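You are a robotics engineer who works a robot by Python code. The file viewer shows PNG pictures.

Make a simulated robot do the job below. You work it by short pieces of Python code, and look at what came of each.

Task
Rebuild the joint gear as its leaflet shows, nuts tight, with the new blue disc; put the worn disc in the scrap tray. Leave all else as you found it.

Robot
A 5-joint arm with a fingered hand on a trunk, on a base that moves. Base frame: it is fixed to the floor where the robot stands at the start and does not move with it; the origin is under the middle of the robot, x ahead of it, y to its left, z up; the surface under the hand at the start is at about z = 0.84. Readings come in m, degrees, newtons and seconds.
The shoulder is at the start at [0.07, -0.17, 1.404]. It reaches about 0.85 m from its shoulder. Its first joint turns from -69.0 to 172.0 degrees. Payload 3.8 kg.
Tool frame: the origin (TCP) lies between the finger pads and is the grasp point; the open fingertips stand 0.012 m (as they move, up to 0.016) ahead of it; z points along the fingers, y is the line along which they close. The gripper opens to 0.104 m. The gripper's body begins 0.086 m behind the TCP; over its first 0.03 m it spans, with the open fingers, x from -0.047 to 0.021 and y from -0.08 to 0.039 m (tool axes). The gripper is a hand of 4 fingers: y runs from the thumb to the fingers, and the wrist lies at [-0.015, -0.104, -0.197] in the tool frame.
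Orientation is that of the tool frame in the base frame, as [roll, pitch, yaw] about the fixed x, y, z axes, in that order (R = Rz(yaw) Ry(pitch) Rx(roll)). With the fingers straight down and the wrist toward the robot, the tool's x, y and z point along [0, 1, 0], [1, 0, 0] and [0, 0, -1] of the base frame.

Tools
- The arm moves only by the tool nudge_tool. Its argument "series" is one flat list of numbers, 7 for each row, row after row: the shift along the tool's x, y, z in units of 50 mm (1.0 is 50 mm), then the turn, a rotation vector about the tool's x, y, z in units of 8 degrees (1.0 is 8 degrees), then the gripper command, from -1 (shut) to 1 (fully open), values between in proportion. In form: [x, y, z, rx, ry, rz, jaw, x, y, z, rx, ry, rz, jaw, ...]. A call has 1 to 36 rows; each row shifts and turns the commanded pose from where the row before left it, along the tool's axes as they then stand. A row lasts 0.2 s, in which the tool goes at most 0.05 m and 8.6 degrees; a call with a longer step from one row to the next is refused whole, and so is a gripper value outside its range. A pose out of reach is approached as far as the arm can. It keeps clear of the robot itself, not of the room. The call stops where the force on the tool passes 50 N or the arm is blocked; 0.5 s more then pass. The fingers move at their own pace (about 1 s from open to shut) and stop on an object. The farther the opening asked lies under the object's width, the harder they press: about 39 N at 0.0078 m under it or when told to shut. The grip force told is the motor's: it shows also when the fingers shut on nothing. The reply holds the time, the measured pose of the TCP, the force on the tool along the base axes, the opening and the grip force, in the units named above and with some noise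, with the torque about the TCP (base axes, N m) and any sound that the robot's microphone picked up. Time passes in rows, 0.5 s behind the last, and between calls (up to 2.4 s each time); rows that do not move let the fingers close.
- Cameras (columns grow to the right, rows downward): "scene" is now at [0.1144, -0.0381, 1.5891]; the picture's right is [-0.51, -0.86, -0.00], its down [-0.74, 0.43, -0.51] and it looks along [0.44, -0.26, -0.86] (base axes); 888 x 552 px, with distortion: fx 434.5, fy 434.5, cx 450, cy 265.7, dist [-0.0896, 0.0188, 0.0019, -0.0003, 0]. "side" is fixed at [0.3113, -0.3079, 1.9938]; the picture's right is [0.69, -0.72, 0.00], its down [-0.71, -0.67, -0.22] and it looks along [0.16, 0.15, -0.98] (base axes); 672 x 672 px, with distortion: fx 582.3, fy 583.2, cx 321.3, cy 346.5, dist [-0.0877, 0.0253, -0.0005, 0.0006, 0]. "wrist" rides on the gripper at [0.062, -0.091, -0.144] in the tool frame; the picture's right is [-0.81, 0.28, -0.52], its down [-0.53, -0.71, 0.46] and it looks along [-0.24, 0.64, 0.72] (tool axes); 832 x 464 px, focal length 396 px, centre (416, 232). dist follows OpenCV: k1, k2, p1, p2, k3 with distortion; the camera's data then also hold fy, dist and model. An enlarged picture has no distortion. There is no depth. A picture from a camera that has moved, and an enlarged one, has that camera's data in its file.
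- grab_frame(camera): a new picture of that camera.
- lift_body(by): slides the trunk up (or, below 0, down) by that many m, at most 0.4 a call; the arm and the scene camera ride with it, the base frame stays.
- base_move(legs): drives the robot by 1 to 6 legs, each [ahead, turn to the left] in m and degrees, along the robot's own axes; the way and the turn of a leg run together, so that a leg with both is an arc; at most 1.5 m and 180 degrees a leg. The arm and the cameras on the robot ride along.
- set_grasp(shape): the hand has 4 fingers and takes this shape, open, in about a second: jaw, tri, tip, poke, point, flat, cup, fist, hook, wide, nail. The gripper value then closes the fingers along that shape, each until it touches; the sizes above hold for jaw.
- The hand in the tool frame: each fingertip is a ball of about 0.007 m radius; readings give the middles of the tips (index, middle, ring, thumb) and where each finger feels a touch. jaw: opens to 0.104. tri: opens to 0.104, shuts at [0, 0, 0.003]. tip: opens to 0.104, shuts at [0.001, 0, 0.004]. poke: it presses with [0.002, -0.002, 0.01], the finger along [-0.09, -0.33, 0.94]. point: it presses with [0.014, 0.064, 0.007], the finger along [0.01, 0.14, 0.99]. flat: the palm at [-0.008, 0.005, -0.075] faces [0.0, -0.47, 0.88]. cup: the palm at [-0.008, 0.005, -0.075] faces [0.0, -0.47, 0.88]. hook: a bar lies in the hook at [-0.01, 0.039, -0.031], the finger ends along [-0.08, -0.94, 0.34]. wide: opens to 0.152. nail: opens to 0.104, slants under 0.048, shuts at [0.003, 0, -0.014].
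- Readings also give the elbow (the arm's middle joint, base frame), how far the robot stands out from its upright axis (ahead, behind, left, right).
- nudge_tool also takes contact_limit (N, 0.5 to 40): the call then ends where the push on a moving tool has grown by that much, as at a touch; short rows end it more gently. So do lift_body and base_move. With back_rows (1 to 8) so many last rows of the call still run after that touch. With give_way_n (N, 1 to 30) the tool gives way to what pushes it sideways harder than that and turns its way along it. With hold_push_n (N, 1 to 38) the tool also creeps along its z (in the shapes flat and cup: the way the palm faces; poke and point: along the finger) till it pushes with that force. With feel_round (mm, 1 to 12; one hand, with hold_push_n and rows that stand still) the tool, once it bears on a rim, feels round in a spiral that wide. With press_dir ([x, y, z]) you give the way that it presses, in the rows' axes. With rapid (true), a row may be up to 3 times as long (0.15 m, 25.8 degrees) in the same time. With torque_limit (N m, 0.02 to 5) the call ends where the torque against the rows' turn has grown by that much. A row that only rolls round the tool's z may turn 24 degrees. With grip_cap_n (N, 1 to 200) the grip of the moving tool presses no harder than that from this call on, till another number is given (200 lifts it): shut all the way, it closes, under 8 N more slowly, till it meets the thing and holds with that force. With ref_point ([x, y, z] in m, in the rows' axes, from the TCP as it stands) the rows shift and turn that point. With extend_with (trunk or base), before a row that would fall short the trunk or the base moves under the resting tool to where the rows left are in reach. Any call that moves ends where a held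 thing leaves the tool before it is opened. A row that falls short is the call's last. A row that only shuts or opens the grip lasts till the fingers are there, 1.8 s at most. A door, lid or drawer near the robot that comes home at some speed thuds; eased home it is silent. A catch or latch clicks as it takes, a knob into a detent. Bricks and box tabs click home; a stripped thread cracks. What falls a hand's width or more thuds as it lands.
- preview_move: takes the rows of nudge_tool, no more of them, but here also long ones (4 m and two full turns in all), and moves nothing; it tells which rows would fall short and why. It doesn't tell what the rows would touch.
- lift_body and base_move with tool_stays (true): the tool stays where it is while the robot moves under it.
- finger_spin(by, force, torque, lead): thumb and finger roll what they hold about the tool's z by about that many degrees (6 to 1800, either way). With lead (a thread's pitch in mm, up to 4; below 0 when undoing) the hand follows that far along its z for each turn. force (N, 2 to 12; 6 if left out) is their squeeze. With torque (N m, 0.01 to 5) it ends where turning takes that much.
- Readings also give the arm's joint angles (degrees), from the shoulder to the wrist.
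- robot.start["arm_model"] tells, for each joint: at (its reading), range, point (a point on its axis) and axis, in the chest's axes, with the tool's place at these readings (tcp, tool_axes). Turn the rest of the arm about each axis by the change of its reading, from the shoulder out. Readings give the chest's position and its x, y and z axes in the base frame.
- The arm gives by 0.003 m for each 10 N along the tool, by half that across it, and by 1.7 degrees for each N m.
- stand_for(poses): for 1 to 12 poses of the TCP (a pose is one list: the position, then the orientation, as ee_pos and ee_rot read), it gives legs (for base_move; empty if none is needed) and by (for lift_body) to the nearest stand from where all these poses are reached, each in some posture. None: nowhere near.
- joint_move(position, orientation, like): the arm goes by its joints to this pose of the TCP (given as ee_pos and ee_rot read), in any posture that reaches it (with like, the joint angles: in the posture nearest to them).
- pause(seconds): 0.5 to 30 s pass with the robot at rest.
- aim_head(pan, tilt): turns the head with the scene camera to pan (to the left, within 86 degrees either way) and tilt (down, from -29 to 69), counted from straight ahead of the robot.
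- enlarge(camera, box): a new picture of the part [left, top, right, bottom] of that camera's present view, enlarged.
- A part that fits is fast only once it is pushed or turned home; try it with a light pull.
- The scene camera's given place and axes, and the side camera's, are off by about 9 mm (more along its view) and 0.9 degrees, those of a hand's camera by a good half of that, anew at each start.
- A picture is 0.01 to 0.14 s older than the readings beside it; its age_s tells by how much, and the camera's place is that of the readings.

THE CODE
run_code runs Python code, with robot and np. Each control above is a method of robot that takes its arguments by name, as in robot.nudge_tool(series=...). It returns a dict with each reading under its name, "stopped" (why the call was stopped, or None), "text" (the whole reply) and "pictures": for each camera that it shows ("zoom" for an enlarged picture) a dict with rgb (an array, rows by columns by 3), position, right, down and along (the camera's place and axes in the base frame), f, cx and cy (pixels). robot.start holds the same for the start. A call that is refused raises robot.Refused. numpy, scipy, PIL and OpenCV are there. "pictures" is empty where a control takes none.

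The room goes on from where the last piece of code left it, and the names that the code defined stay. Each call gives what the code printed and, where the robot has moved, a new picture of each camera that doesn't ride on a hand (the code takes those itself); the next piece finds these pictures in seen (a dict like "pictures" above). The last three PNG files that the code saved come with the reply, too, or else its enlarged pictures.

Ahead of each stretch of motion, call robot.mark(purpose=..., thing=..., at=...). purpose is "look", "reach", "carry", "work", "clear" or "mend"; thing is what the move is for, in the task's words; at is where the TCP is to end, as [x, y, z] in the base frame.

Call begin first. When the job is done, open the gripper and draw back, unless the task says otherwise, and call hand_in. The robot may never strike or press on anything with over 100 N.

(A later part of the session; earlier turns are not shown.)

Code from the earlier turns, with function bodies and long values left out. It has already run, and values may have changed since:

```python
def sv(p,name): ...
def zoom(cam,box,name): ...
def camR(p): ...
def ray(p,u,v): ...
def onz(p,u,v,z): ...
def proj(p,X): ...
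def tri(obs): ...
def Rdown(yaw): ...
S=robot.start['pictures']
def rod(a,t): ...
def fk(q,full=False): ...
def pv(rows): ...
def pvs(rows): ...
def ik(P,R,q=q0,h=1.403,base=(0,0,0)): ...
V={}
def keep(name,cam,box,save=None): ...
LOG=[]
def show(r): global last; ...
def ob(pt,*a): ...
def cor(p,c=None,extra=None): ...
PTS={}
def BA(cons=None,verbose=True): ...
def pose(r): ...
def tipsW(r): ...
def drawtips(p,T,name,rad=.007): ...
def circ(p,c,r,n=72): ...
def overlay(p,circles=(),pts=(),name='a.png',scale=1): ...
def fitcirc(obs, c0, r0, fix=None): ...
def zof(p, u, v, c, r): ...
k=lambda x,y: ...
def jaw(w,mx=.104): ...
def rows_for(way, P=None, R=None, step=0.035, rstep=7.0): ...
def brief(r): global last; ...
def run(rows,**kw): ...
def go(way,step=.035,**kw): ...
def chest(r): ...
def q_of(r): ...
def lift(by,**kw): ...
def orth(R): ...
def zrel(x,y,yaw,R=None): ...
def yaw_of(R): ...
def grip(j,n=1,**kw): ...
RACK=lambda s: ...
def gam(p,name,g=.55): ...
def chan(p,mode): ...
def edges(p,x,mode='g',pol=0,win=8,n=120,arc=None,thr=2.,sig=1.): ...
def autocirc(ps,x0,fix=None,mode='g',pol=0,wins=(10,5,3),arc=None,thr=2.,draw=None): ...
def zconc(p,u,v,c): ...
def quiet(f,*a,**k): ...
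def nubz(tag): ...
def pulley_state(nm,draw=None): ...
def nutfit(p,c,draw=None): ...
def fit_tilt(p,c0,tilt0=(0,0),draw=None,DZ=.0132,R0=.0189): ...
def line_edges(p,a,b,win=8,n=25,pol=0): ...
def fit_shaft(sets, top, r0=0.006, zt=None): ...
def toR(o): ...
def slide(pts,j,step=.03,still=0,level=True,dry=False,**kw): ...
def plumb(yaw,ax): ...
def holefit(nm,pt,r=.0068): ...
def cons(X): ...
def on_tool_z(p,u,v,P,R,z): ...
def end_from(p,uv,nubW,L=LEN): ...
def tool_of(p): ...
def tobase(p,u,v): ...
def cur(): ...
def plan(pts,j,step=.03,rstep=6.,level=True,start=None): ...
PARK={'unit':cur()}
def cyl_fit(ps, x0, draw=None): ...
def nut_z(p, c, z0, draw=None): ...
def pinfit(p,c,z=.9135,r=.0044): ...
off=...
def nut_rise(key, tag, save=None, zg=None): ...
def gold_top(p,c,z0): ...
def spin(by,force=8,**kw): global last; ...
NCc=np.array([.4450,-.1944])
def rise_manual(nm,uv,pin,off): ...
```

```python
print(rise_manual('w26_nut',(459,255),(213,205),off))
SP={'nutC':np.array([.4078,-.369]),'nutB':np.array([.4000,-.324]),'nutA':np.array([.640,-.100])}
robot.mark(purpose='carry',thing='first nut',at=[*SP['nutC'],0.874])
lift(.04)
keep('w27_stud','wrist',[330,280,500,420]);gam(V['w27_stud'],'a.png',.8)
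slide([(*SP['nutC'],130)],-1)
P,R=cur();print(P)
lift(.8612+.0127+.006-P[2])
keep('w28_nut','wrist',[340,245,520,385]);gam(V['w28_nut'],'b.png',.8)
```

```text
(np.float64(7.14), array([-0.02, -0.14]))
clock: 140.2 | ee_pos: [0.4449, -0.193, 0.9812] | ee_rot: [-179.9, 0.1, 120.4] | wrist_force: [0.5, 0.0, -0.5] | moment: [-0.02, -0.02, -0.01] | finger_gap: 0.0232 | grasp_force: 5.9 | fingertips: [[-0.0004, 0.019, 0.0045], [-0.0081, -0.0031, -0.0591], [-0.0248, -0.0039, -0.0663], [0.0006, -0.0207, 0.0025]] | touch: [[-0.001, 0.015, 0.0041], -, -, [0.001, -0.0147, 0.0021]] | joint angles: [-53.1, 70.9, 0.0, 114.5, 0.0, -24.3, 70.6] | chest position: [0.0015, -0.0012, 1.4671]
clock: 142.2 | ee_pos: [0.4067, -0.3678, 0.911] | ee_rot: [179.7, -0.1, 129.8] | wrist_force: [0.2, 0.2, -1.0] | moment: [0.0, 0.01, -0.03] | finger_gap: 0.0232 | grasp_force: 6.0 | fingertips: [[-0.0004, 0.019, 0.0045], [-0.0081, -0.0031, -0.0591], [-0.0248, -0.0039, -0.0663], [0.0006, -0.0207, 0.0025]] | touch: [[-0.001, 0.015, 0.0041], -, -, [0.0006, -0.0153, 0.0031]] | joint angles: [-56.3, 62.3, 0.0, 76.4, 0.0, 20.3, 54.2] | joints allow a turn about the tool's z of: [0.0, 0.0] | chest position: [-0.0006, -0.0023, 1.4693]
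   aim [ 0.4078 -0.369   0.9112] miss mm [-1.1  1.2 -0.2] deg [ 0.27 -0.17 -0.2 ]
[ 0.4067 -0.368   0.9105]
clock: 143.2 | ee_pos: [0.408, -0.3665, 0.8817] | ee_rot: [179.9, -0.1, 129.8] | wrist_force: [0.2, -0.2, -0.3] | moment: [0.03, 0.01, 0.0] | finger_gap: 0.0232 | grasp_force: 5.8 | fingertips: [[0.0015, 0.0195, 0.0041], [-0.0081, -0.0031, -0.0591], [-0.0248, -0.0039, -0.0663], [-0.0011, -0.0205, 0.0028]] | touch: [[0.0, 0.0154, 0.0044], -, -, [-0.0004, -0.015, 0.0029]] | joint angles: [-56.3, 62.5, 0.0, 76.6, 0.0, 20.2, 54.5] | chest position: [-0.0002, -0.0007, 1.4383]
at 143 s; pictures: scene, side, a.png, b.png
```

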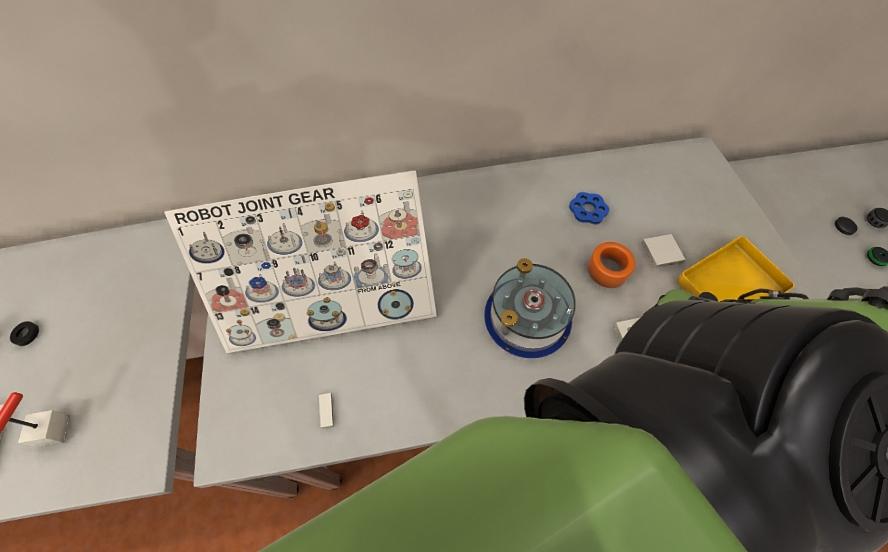

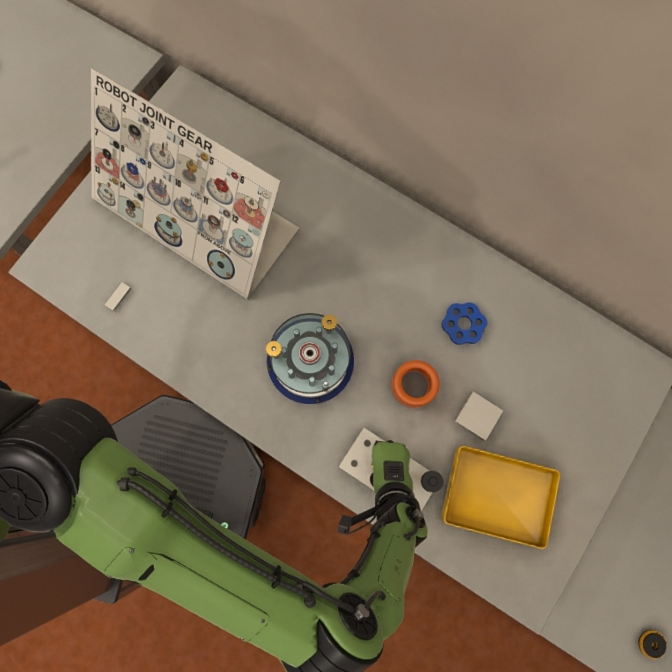

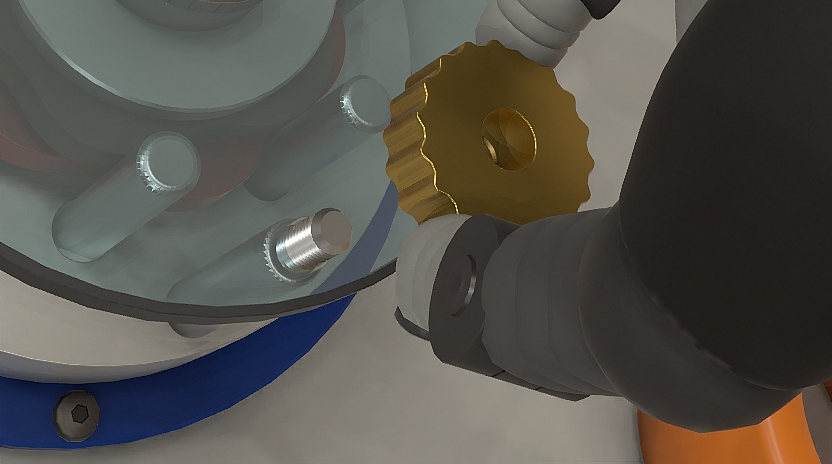

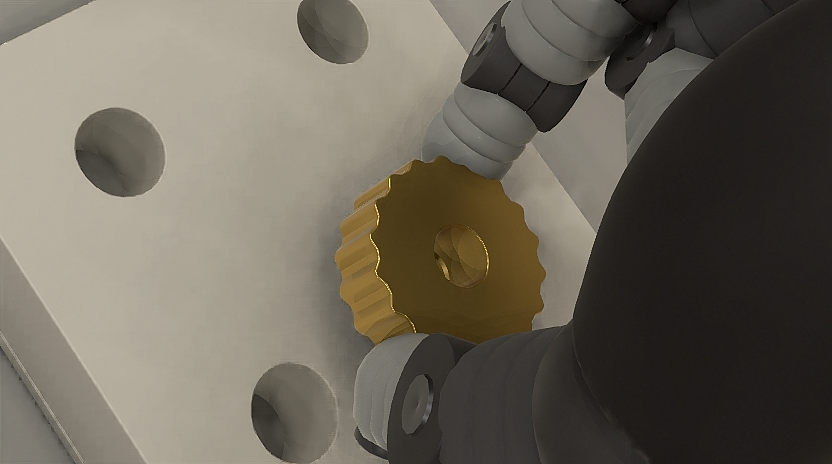

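```python
Sd=dict(S['side']);Sd['cam']='side';Sc=dict(S['scene']);Sc['cam']='scene'
print('leaflet',onz(cor(Sd),249,297,.84),onz(cor(Sd),298,229,.84),tri([(cor(Sd),279,181),(cor(Sc),214,222)]))
lift(-.011,contact_limit=3)
PARK['nutC']=cur();print(PARK['nutC'][0])
robot.mark(purpose='clear',thing='first nut',at=[*SP['nutC'],0.91])
grip(jaw(.042),1)
keep('w29_nut','wrist',[340,245,520,385]);gam(V['w29_nut'],'a.png',.8)
lift(.036)
NB=PTS['nutB']
slide([(.43,-.26,135),(.435,-.16,135),(NB[0],NB[1],135)],jaw(.044),dry=True)
```

```text
leaflet [0.4773 0.0545 0.84  ] [0.6559 0.0858 0.84  ] (array([0.6169, 0.0763, 1.1069]), [0.0016, 0.0016])
clock: 144.5 | ee_pos: [0.4089, -0.3672, 0.8745] | ee_rot: [179.9, -0.1, 129.8] | wrist_force: [-1.3, -0.1, 2.0] | moment: [0.01, 0.02, 0.01] | finger_gap: 0.0236 | grasp_force: 6.2 | fingertips: [[0.0015, 0.0195, 0.0041], [-0.0081, -0.0031, -0.0591], [-0.0248, -0.0039, -0.0663], [0.0005, -0.0211, 0.003]] | touch: [[-0.0004, 0.0143, 0.0044], -, -, [0.0006, -0.0152, 0.0035]] | joint angles: [-56.3, 62.5, 0.0, 76.5, 0.0, 20.3, 54.5] | chest position: [-0.0001, -0.0025, 1.4298] | stopped: the force on the tool changed by as much as was asked; the commanded pose is now the measured one
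[ 0.4078 -0.3674  0.8734]
clock: 146.0 | ee_pos: [0.4087, -0.367, 0.8745] | ee_rot: [179.9, -0.1, 129.8] | wrist_force: [-0.3, -0.8, -0.2] | mean force: [-0.14, -0.21, 0.27] | moment: [-0.01, 0.01, 0.01] | finger_gap: 0.0416 | grasp_force: 0.1 | fingertips: [[-0.0003, 0.0275, 0.0043], [-0.0096, -0.0038, -0.0483], [-0.0256, -0.0065, -0.0556], [0.0001, -0.0289, 0.003]] | joint angles: [-56.3, 62.5, 0.0, 76.5, 0.0, 20.3, 54.5] | joints allow a turn about the tool's z of: [0.0, 0.0] | chest position: [-0.0003, -0.0023, 1.4298]
clock: 147.1 | ee_pos: [0.4069, -0.3669, 0.91] | ee_rot: [179.8, -0.1, 129.7] | wrist_force: [-0.7, 0.1, 0.4] | moment: [-0.01, 0.02, 0.02] | finger_gap: 0.0415 | grasp_force: 0.0 | fingertips: [[-0.0003, 0.0275, 0.0043], [-0.0088, -0.0041, -0.0472], [-0.0247, -0.007, -0.0553], [0.0001, -0.0289, 0.003]] | joint angles: [-56.3, 62.4, 0.0, 76.5, 0.0, 20.2, 54.3] | chest position: [0.0013, -0.0001, 1.4687]
15 rows
[[0.412, -0.346, 0.913], [0.416, -0.325, 0.918], [0.421, -0.303, 0.924], [0.425, -0.282, 0.933], [0.43, -0.26, 0.942], [0.431, -0.24, 0.951], [0.432, -0.22, 0.96], [0.433, -0.2, 0.972], [0.434, -0.18, 0.985], [0.435, -0.16, 1.001], [0.433, -0.144, 1.014], [0.431, -0.128, 1.028], [0.429, -0.112, 1.044], [0.427, -0.096, 1.062], [0.425, -0.08, 1.081]]
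[-53.   95.9 136.4 -37.4  84. ] None
at 147 s; pictures: scene, side, a.png
```

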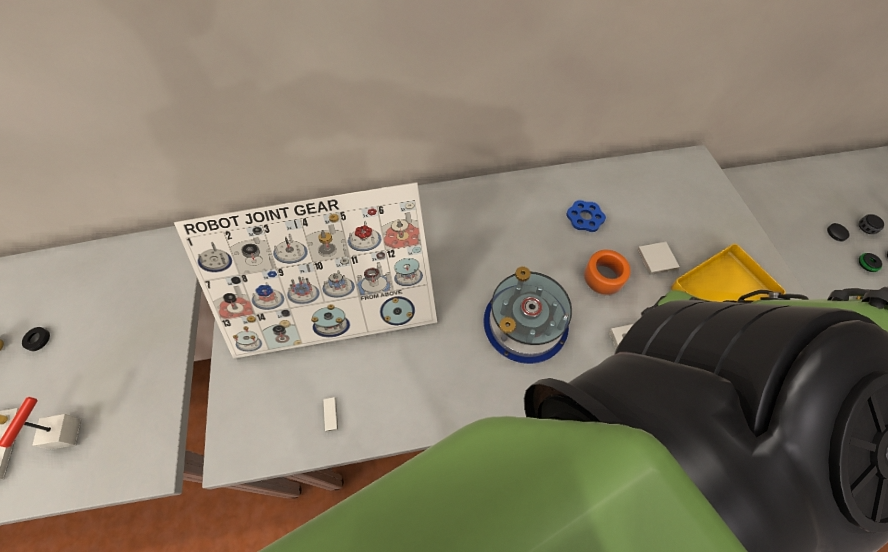

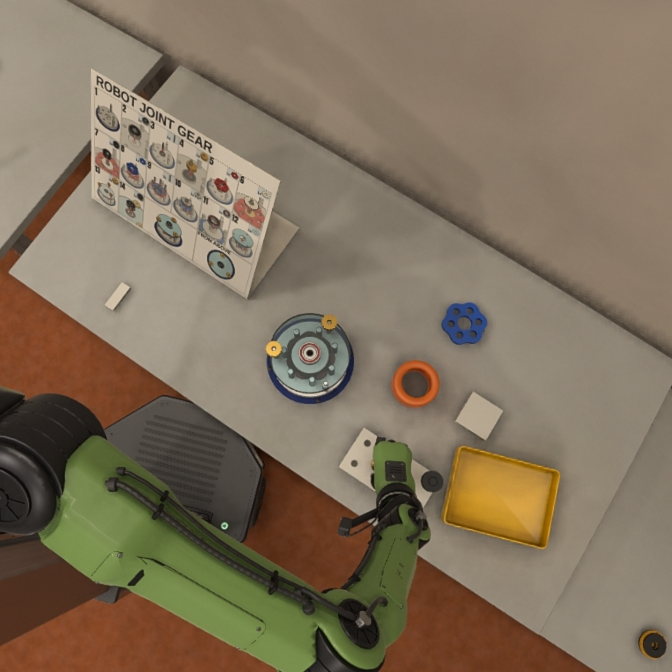

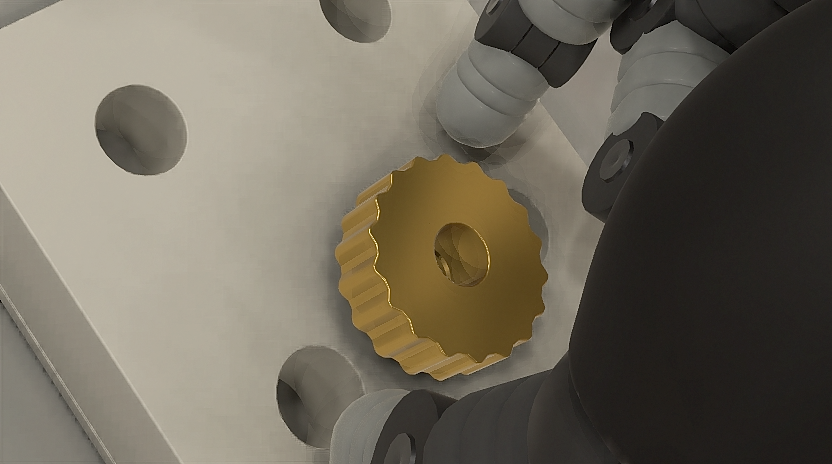

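```python
robot.mark(purpose='reach',thing='second nut',at=[NB[0],NB[1],0.935])
slide([(.43,-.26,135),(.435,-.16,135),(NB[0],NB[1],135)],jaw(.044))
lift(.950-cur()[0][2])
def nut_in_tool(tag,c,z=None,save='a.png',box=(340,245,520,385)):
    p=keep(tag,'wrist',list(box));P,R=tool_of(p);z=c[2] if z is None else z
    x=quiet(autocirc,[p],[c[0],c[1],z,.0047],wins=(20,10,5,3),fix={2:z,3:.0047})
    overlay(p,[(x[:3],.0047),(x[:3],.0148)],name=save);print('nut at',x[:3],'TCP',P,'in tool mm',(R.T@(x[:3]-P)*1000).round(1));return x[:3],P,R
x,P,R=nut_in_tool('w30_nut',NB)
```

```text
clock: 150.6 | ee_pos: [0.4244, -0.0815, 1.0838] | ee_rot: [-180.0, 0.1, 135.0] | wrist_force: [-0.7, -0.1, -0.9] | moment: [0.0, 0.0, 0.01] | finger_gap: 0.0425 | grasp_force: 0.0 | fingertips: [[0.0005, 0.0291, 0.0042], [-0.0088, -0.0041, -0.0472], [-0.0247, -0.007, -0.0553], [0.0003, -0.03, 0.0033]] | joint angles: [-53.0, 95.8, 0.0, 136.7, 0.0, -37.9, 83.7] | joints allow a turn about the tool's z of: [0.0, 0.0] | chest position: [0.0009, 0.0002, 1.4686]
   aim [ 0.4249 -0.0796  1.0809] miss mm [-0.5 -1.9  2.9] deg [-0.07 -0.07  0.  ]
clock: 152.6 | ee_pos: [0.4244, -0.0803, 0.9526] | ee_rot: [-180.0, 0.1, 135.0] | wrist_force: [-1.1, 1.0, 0.7] | moment: [0.02, -0.05, 0.02] | finger_gap: 0.0425 | grasp_force: 0.2 | fingertips: [[0.0005, 0.0291, 0.0042], [-0.0088, -0.0041, -0.0472], [-0.0247, -0.007, -0.0553], [0.0003, -0.03, 0.0033]] | joint angles: [-53.0, 95.9, 0.0, 136.6, 0.0, -37.7, 83.8] | chest position: [-0.0008, 0.0009, 1.3362]
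nut at [ 0.4236 -0.08    0.9345] TCP [ 0.4246 -0.0807  0.9509] in tool mm [ 1.3 -0.1 16.5]
at 153 s; pictures: scene, side, a.png
```

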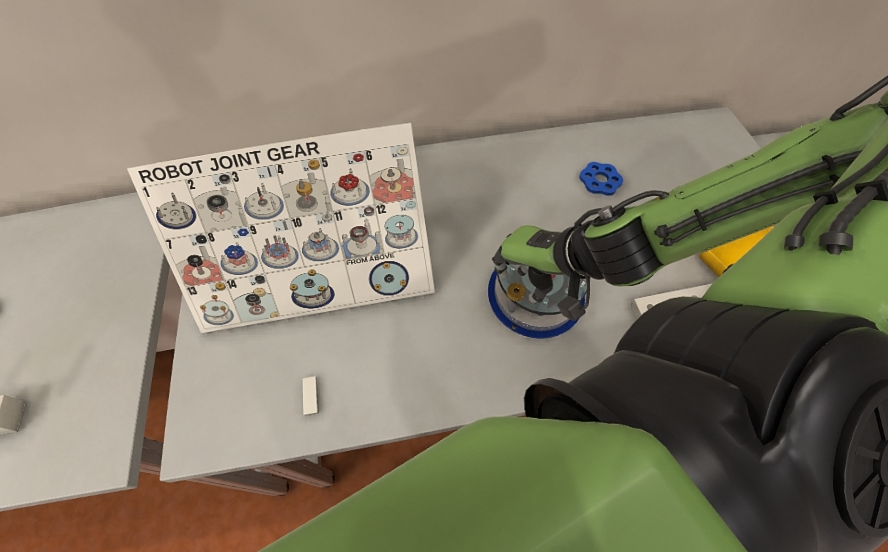

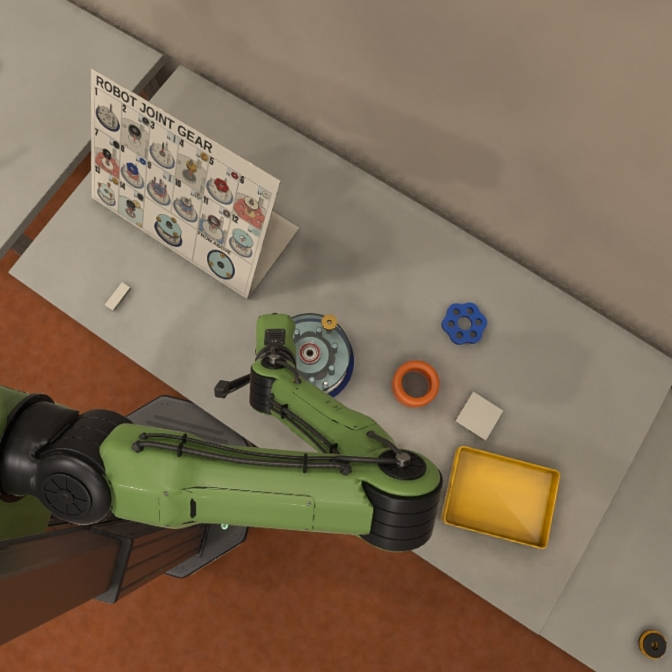

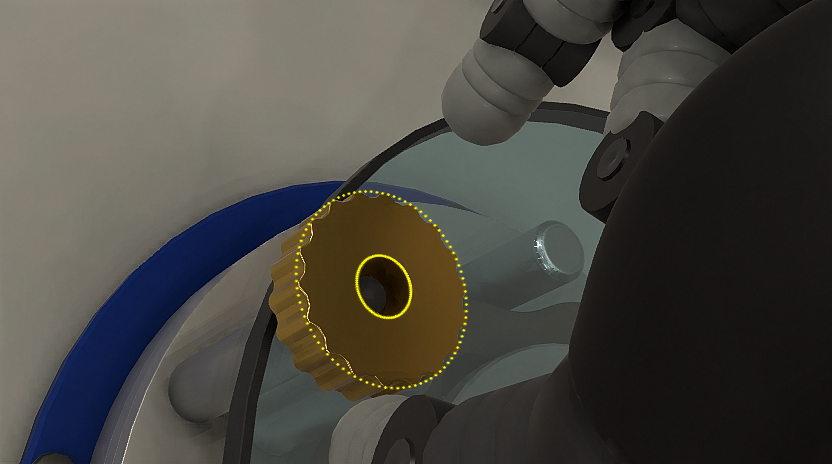

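```python
lift(.935-cur()[0][2])
robot.mark(purpose='work',thing='second nut',at=[NB[0],NB[1],0.938])
pa=nut_rise('nutB','w31_nut','a.png')
spin(-390);spin(-390)
pb=nut_rise('nutB','w32_nut','b.png')
lift(.0035)
spin(-370)
pc_=nut_rise('nutB','w33_nut','c.png')
for p in (pa,pb,pc_): print(tool_of(p)[0])
```

```text
clock: 153.6 | ee_pos: [0.4241, -0.0798, 0.9358] | ee_rot: [-180.0, 0.1, 135.0] | wrist_force: [-0.6, 0.4, 0.2] | moment: [-0.03, 0.0, 0.0] | finger_gap: 0.0425 | grasp_force: 0.1 | fingertips: [[0.0005, 0.0291, 0.0042], [-0.0088, -0.0041, -0.0472], [-0.0247, -0.007, -0.0553], [0.0003, -0.03, 0.0033]] | joint angles: [-53.0, 96.1, 0.0, 136.7, 0.0, -37.8, 84.0] | chest position: [-0.0006, 0.001, 1.3202]
{'clock': 180.5, 'ee_pos': [0.4241, -0.0802, 0.9353], 'mean force': [1.1, 1.59, -0.07], 'moment': [-0.01, 0.01, 0.0], 'finger_gap': 0.0325, 'fingers rolled': -389.0, 'strokes': 12, 'stopped': None} []
{'clock': 205.2, 'ee_pos': [0.4241, -0.0804, 0.9351], 'mean force': [0.23, 0.5, 0.24], 'moment': [0.0, -0.02, -0.02], 'finger_gap': 0.0355, 'fingers rolled': -387.0, 'strokes': 11, 'stopped': None} []
clock: 205.8 | ee_pos: [0.4262, -0.0807, 0.9401] | ee_rot: [-180.0, 0.1, 135.0] | wrist_force: [0.1, -0.9, -0.9] | moment: [-0.01, 0.01, 0.01] | finger_gap: 0.0342 | grasp_force: 0.1 | fingertips: [[0.0003, 0.0242, 0.0048], [-0.0097, -0.004, -0.048], [-0.025, -0.0073, -0.0553], [-0.0013, -0.0247, 0.0022]] | joint angles: [-53.0, 95.9, 0.0, 136.5, 0.0, -37.6, 83.8] | chest position: [0.0006, 0.0008, 1.3249]
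{'clock': 230.6, 'ee_pos': [0.4263, -0.0809, 0.9397], 'mean force': [0.5, 0.68, -0.1], 'moment': [0.01, 0.02, 0.02], 'finger_gap': 0.0313, 'fingers rolled': -372.0, 'strokes': 11, 'stopped': None} []
[ 0.4251 -0.0804  0.9365]
[ 0.426  -0.0813  0.9353]
[ 0.4253 -0.0823  0.938 ]
at 231 s; pictures: scene, side, a.png, b.png, c.png
```

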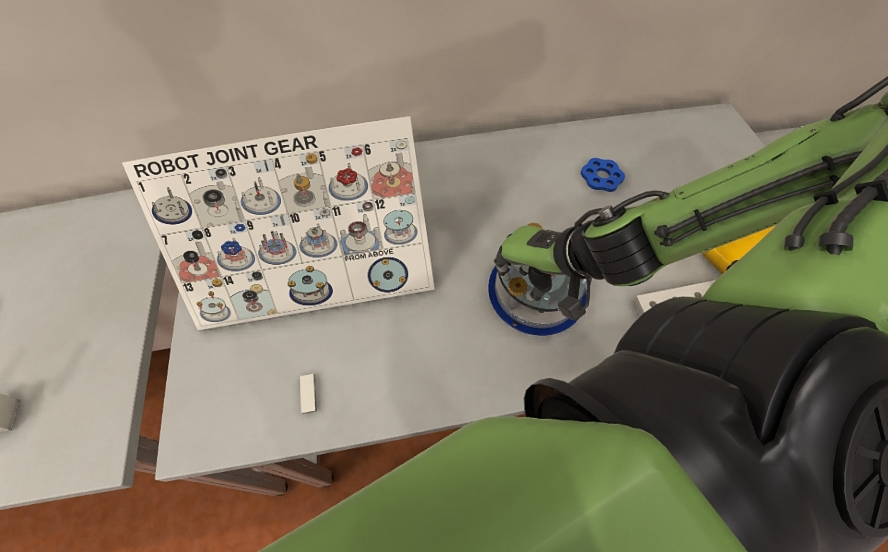

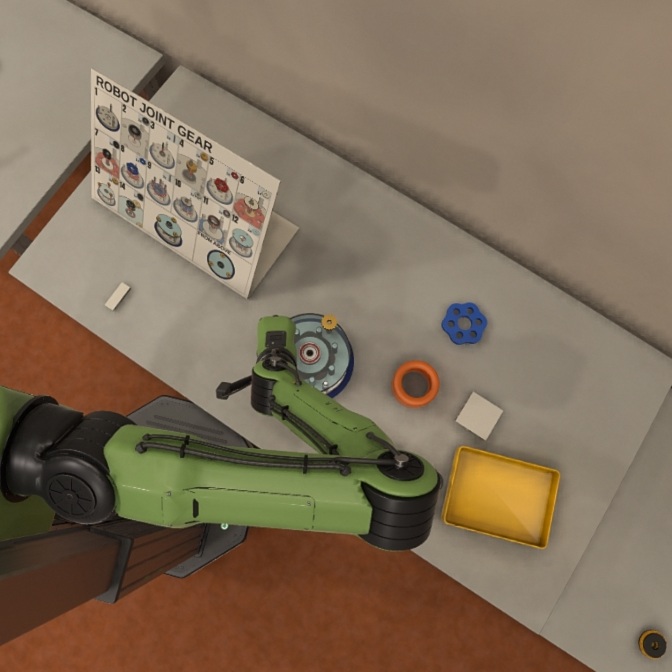

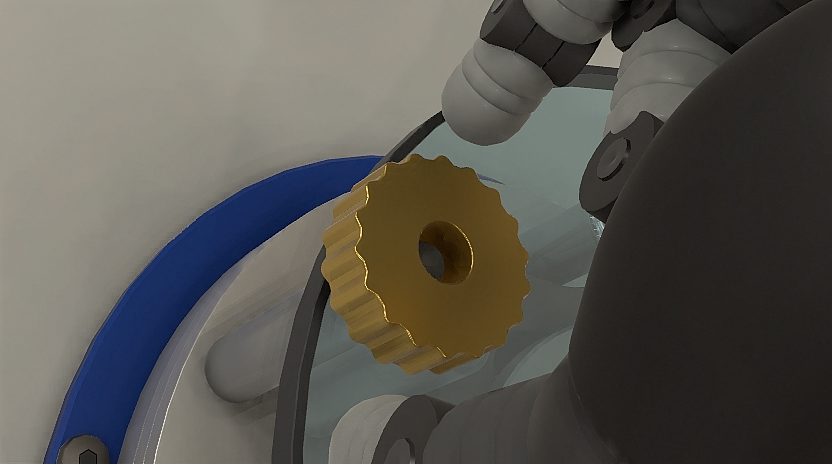

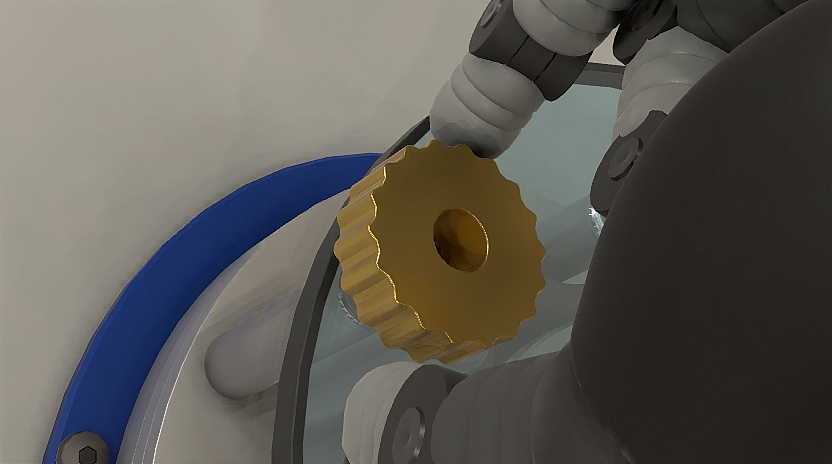

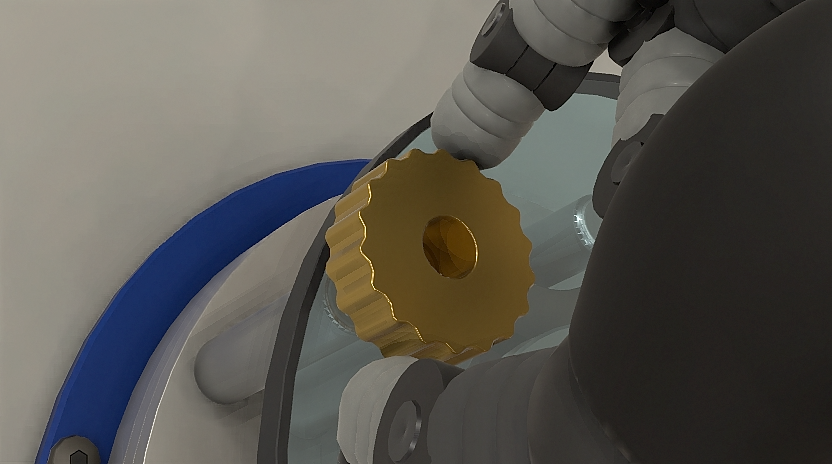

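```python
grip(-1,1,grip_cap_n=6)
robot.mark(purpose='carry',thing='second nut',at=[*SP['nutB'],0.874])
lift(.012,contact_limit=3)
p=nut_rise('nutB','w34_nut','a.png')
```

```text
clock: 231.7 | ee_pos: [0.4264, -0.0807, 0.9397] | ee_rot: [-180.0, 0.1, 135.0] | wrist_force: [0.8, 1.2, 0.1] | mean force: [-0.17, 0.22, -0.14] | moment: [-0.02, 0.02, 0.02] | finger_gap: 0.0268 | grasp_force: 5.9 | fingertips: [[0.0002, 0.0196, 0.0037], [-0.0097, -0.0034, -0.0524], [-0.0251, -0.0074, -0.0593], [0.0005, -0.0193, 0.0035]] | touch: [[0.0013, 0.0148, 0.0041], -, -, [-0.0011, -0.014, 0.003]] | joint angles: [-53.0, 95.9, 0.0, 136.5, 0.0, -37.6, 83.7] | joints allow a turn about the tool's z of: [0.0, 0.0] | chest position: [0.0008, 0.0008, 1.3246]
clock: 233.0 | ee_pos: [0.4256, -0.0802, 0.9512] | ee_rot: [-180.0, 0.0, 135.0] | wrist_force: [-0.8, 0.0, -1.3] | moment: [-0.01, 0.02, 0.02] | finger_gap: 0.0272 | grasp_force: 5.4 | fingertips: [[0.0002, 0.0196, 0.0037], [-0.008, -0.0031, -0.059], [-0.0252, -0.0042, -0.0647], [0.0011, -0.0193, 0.0017]] | touch: [[0.0007, 0.0151, 0.0041], -, -, [-0.0001, -0.0133, 0.0032]] | joint angles: [-53.0, 95.8, 0.0, 136.6, 0.0, -37.7, 83.7] | chest position: [-0.0005, -0.0002, 1.3356]
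at 233 s; pictures: scene, side, a.png
```

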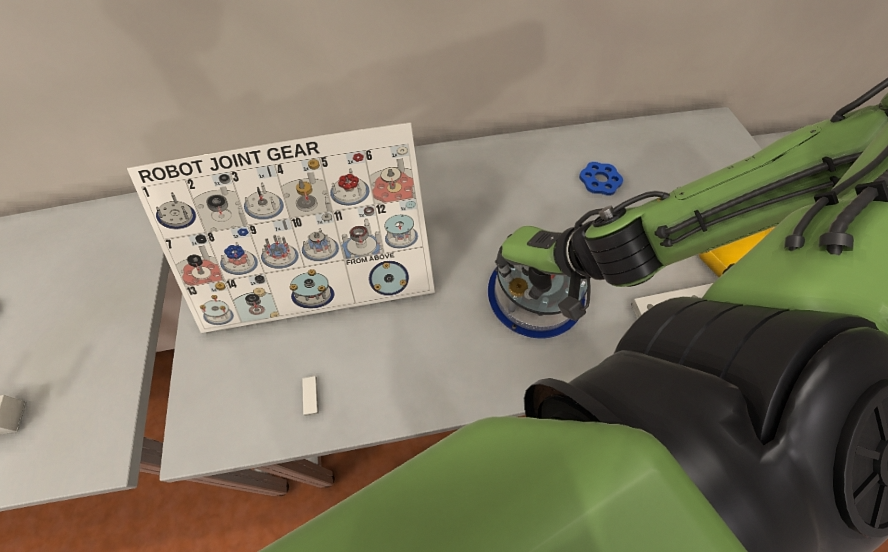

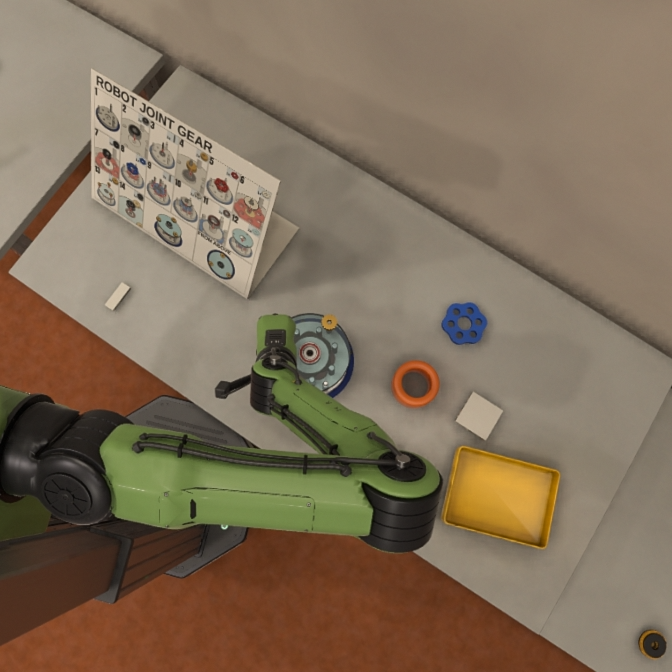

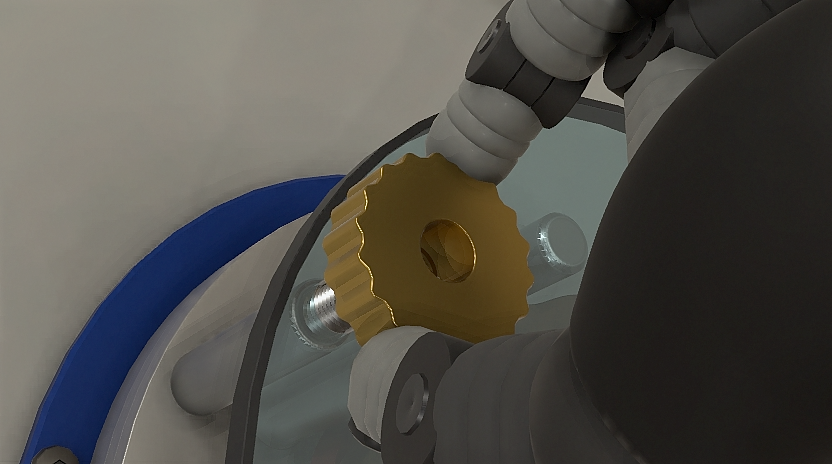

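```python
lift(1.466-last['chest position'][2])
slide([(.432,-.16,135),(.428,-.26,133),(*SP['nutB'],130)],-1)
P,R=cur();print(P)
lift(.874+.005-P[2])
lift(-.010,contact_limit=3)
PARK['nutB']=cur();print(PARK['nutB'][0])
robot.mark(purpose='clear',thing='second nut',at=[*SP['nutB'],0.905])
grip(jaw(.042),1)
keep('w35_nut','wrist',[300,245,540,464]);gam(V['w35_nut'],'a.png',.8)
lift(.034)
NA=PTS['nutA']
robot.mark(purpose='reach',thing='third nut',at=[NA[0],NA[1],0.935])
slide([(.44,-.27,133),(NA[0],NA[1],135)],jaw(.044))
lift(.950-cur()[0][2])
x,P,R=nut_in_tool('w36_nut',NA,save='b.png')
```

```text
clock: 235.1 | ee_pos: [0.4253, -0.0799, 1.081] | ee_rot: [-180.0, 0.1, 135.0] | wrist_force: [0.1, 0.4, 0.1] | moment: [0.0, -0.04, 0.03] | finger_gap: 0.0272 | grasp_force: 5.5 | fingertips: [[0.0002, 0.0196, 0.0037], [-0.008, -0.0031, -0.059], [-0.0252, -0.0042, -0.0647], [0.0011, -0.0193, 0.0017]] | touch: [[0.0007, 0.0153, 0.0038], -, -, [-0.001, -0.0141, 0.0033]] | joint angles: [-53.0, 95.8, 0.0, 136.5, 0.0, -37.7, 83.7] | chest position: [0.0011, -0.0006, 1.4668]
clock: 238.2 | ee_pos: [0.399, -0.3225, 0.9084] | ee_rot: [-179.9, -0.2, 129.9] | wrist_force: [1.3, 0.4, -1.3] | moment: [-0.03, 0.03, 0.01] | finger_gap: 0.0263 | grasp_force: 5.6 | fingertips: [[0.0, 0.0189, 0.004], [-0.008, -0.0031, -0.059], [-0.0252, -0.0042, -0.0647], [0.0009, -0.0199, 0.0032]] | touch: [[0.0005, 0.0146, 0.0046], -, -, [-0.0002, -0.0135, 0.0031]] | joint angles: [-56.9, 61.9, 0.0, 86.0, 0.0, 10.8, 53.9] | joints allow a turn about the tool's z of: [0.0, 0.0] | chest position: [0.0008, -0.0006, 1.4671]
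   aim [ 0.4    -0.324   0.9082] miss mm [-1.   1.5  0.2] deg [ 0.09  0.21 -0.1 ]
[ 0.4    -0.3231  0.9066]
clock: 239.2 | ee_pos: [0.4, -0.323, 0.8823] | ee_rot: [-179.9, -0.1, 129.9] | wrist_force: [-0.1, -0.3, -0.5] | moment: [-0.02, -0.02, -0.03] | finger_gap: 0.0269 | grasp_force: 6.0 | fingertips: [[0.0, 0.0189, 0.004], [-0.008, -0.0031, -0.059], [-0.0252, -0.0042, -0.0647], [-0.0003, -0.0195, 0.0023]] | touch: [[0.0013, 0.0146, 0.004], -, -, [-0.001, -0.0148, 0.0026]] | joint angles: [-56.9, 61.8, 0.0, 86.0, 0.0, 10.7, 53.8] | chest position: [-0.0002, -0.0007, 1.44]
clock: 240.4 | ee_pos: [0.4005, -0.3224, 0.875] | ee_rot: [-179.9, -0.1, 129.9] | wrist_force: [-1.1, 0.9, 0.4] | moment: [0.04, 0.01, -0.01] | finger_gap: 0.025 | grasp_force: 6.0 | fingertips: [[0.0, 0.0189, 0.004], [-0.008, -0.0031, -0.059], [-0.0252, -0.0042, -0.0647], [0.0006, -0.0196, 0.0028]] | touch: [[0.0013, 0.0134, 0.0046], -, -, [0.0008, -0.0156, 0.0031]] | joint angles: [-56.8, 61.7, 0.0, 86.0, 0.0, 10.7, 53.7] | chest position: [0.0013, -0.0009, 1.4332] | stopped: the force on the tool changed by as much as was asked; the commanded pose is now the measured one
[ 0.3997 -0.3232  0.8737]
clock: 241.9 | ee_pos: [0.4003, -0.3221, 0.8754] | ee_rot: [-179.9, -0.1, 129.9] | wrist_force: [-0.2, 0.7, -0.4] | mean force: [-0.21, -0.08, -0.31] | moment: [0.0, 0.04, -0.03] | finger_gap: 0.0414 | grasp_force: 0.1 | fingertips: [[-0.0002, 0.0285, 0.0045], [-0.0085, -0.0042, -0.0475], [-0.0245, -0.0076, -0.0565], [0.0003, -0.0287, 0.0025]] | joint angles: [-56.8, 61.8, 0.0, 86.0, 0.0, 10.7, 53.8] | joints allow a turn about the tool's z of: [0.0, 0.0] | chest position: [0.0004, -0.0011, 1.4335]
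clock: 243.0 | ee_pos: [0.3992, -0.3221, 0.9101] | ee_rot: [-179.9, -0.1, 129.9] | wrist_force: [-0.7, 0.3, 0.4] | moment: [0.0, -0.04, 0.07] | finger_gap: 0.0414 | grasp_force: 0.0 | fingertips: [[-0.0002, 0.0285, 0.0045], [-0.0083, -0.0039, -0.0469], [-0.0245, -0.0076, -0.0565], [0.0003, -0.0287, 0.0025]] | joint angles: [-56.8, 61.7, 0.0, 86.1, 0.0, 10.6, 53.8] | chest position: [0.0007, -0.001, 1.4682]
clock: 245.7 | ee_pos: [0.535, -0.1178, 1.0749] | ee_rot: [-180.0, 0.2, 134.7] | wrist_force: [0.0, 0.5, 0.4] | moment: [0.02, -0.02, 0.0] | finger_gap: 0.043 | grasp_force: 0.1 | fingertips: [[0.0, 0.0289, 0.0039], [-0.0083, -0.0039, -0.0469], [-0.0245, -0.0076, -0.0565], [-0.0002, -0.0303, 0.0023]] | joint angles: [-51.6, 104.6, 0.0, 114.5, 0.0, -15.6, 92.8] | joints allow a turn about the tool's z of: [0.0, -10.0] | chest position: [0.0001, 0.001, 1.4684]
   aim [ 0.5333 -0.1195  1.0716] miss mm [1.7 1.7 3.3] deg [-0.14 -0.14 -0.3 ]
clock: 247.6 | ee_pos: [0.5343, -0.1179, 0.9513] | ee_rot: [179.9, 0.1, 134.7] | wrist_force: [0.1, 0.9, -0.5] | moment: [0.01, -0.03, -0.02] | finger_gap: 0.043 | grasp_force: 0.0 | fingertips: [[0.0, 0.0289, 0.0039], [-0.0083, -0.0039, -0.0469], [-0.0245, -0.0076, -0.0565], [-0.0002, -0.0303, 0.0023]] | joint angles: [-51.5, 104.6, 0.0, 114.4, 0.0, -15.5, 92.8] | chest position: [-0.0004, -0.0011, 1.3437]
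nut at [ 0.5334 -0.1196  0.9345] TCP [ 0.5343 -0.12    0.9507] in tool mm [ 0.9 -0.4 16.2]
at 248 s; pictures: scene, side, a.png, b.png
```

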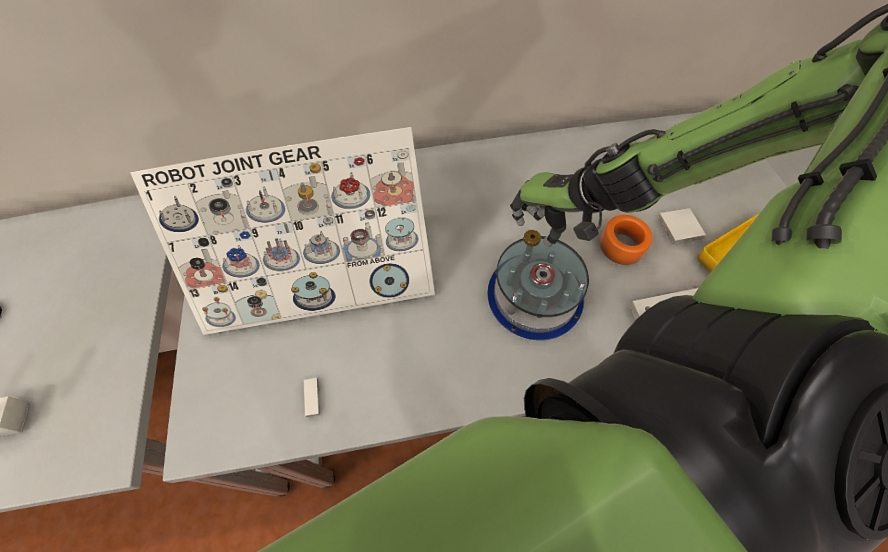

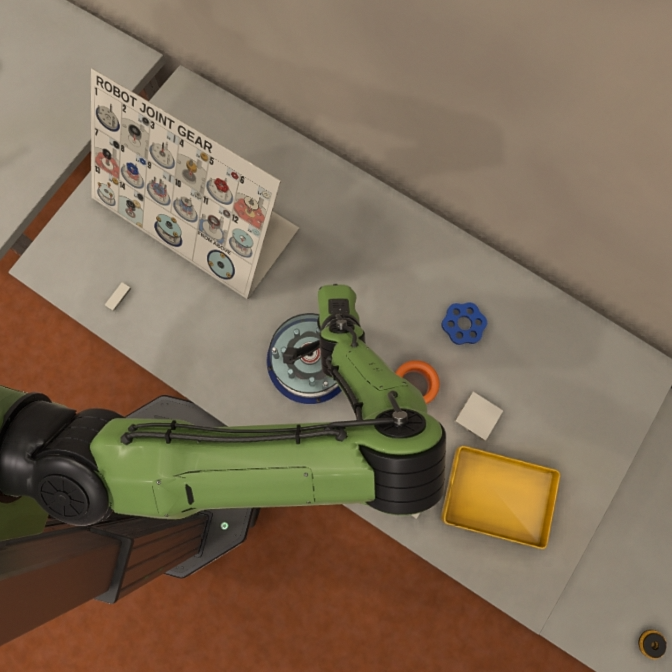

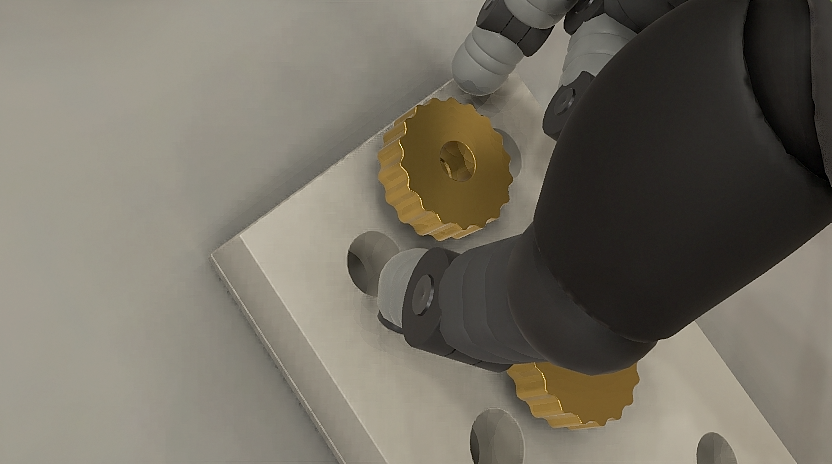

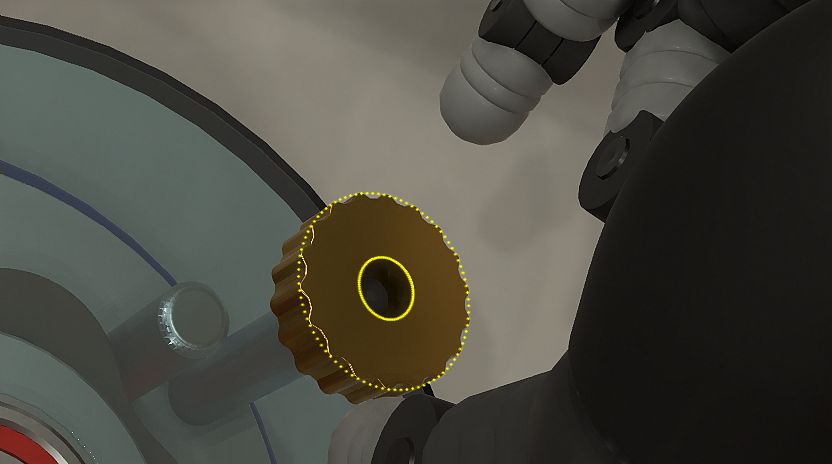

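```python
lift(-.0157)
robot.mark(purpose='work',thing='third nut',at=[NA[0],NA[1],0.938])
pa=nut_rise('nutA','w37_nut','a.png')
spin(-390);spin(-390)
lift(.003)
spin(-370)
pb=nut_rise('nutA','w38_nut','b.png')
grip(-1,1,grip_cap_n=6)
robot.mark(purpose='carry',thing='third nut',at=[*SP['nutA'],0.853])
lift(.014,contact_limit=3)
p=nut_rise('nutA','w39_nut','c.png')
```

```text
clock: 248.6 | ee_pos: [0.5339, -0.1175, 0.937] | ee_rot: [179.9, 0.2, 135.2] | wrist_force: [-0.6, -0.6, 0.8] | moment: [-0.01, 0.0, -0.01] | finger_gap: 0.043 | grasp_force: 0.2 | fingertips: [[0.0, 0.0289, 0.0039], [-0.0083, -0.0039, -0.0469], [-0.0245, -0.0076, -0.0565], [-0.0002, -0.0303, 0.0023]] | joint angles: [-51.5, 104.5, 0.0, 114.4, 0.0, -15.1, 92.4] | chest position: [0.0002, 0.0001, 1.3304]
{'clock': 275.2, 'ee_pos': [0.5349, -0.1203, 0.9363], 'mean force': [-0.03, 0.09, 0.04], 'moment': [-0.02, 0.03, 0.0], 'finger_gap': 0.0323, 'fingers rolled': -391.0, 'strokes': 12, 'stopped': None} []
{'clock': 299.6, 'ee_pos': [0.5349, -0.1204, 0.9362], 'mean force': [0.71, 0.83, -0.17], 'moment': [-0.01, 0.01, 0.0], 'finger_gap': 0.0314, 'fingers rolled': -387.0, 'strokes': 11, 'stopped': None} []
clock: 300.2 | ee_pos: [0.5353, -0.121, 0.9392] | ee_rot: [179.8, 0.3, 135.2] | wrist_force: [-0.1, 0.3, 0.6] | moment: [-0.04, -0.02, 0.01] | finger_gap: 0.034 | grasp_force: 0.0 | fingertips: [[-0.0003, 0.025, 0.004], [-0.0094, -0.0043, -0.0468], [-0.0253, -0.0075, -0.0545], [0.0001, -0.0249, 0.0027]] | joint angles: [-51.5, 104.4, 0.0, 114.2, 0.0, -14.9, 92.3] | chest position: [-0.0001, -0.0005, 1.3331]
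{'clock': 322.8, 'ee_pos': [0.5354, -0.1212, 0.939], 'mean force': [0.89, 0.49, -0.02], 'moment': [0.01, -0.03, -0.01], 'finger_gap': 0.034, 'fingers rolled': -368.0, 'strokes': 10, 'stopped': None} []
clock: 323.9 | ee_pos: [0.5356, -0.1209, 0.939] | ee_rot: [179.8, 0.3, 135.2] | wrist_force: [0.5, 0.5, 0.0] | mean force: [0.24, -0.18, 0.14] | moment: [0.05, -0.02, -0.01] | finger_gap: 0.027 | grasp_force: 6.0 | fingertips: [[0.0, 0.0201, 0.0043], [-0.0073, -0.0045, -0.0514], [-0.0247, -0.0067, -0.0589], [-0.0001, -0.021, 0.0029]] | touch: [[0.0007, 0.0151, 0.0037], -, -, [0.0015, -0.0152, 0.0024]] | joint angles: [-51.5, 104.4, 0.0, 114.2, 0.0, -14.9, 92.3] | joints allow a turn about the tool's z of: [0.0, -10.0] | chest position: [0.0001, -0.0004, 1.3328]
clock: 325.3 | ee_pos: [0.5354, -0.1187, 0.9518] | ee_rot: [179.8, 0.3, 135.2] | wrist_force: [0.4, 0.1, -0.9] | moment: [-0.02, 0.01, -0.05] | finger_gap: 0.0268 | grasp_force: 6.0 | fingertips: [[0.0, 0.0201, 0.0043], [-0.0083, -0.0031, -0.0587], [-0.0242, -0.0052, -0.0651], [-0.0001, -0.021, 0.0029]] | touch: [[0.0, 0.0153, 0.0045], -, -, [0.001, -0.0149, 0.0025]] | joint angles: [-51.5, 104.6, 0.0, 114.3, 0.0, -15.0, 92.5] | chest position: [-0.0002, -0.0009, 1.3456]
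at 325 s; pictures: scene, side, a.png, b.png, c.png
```

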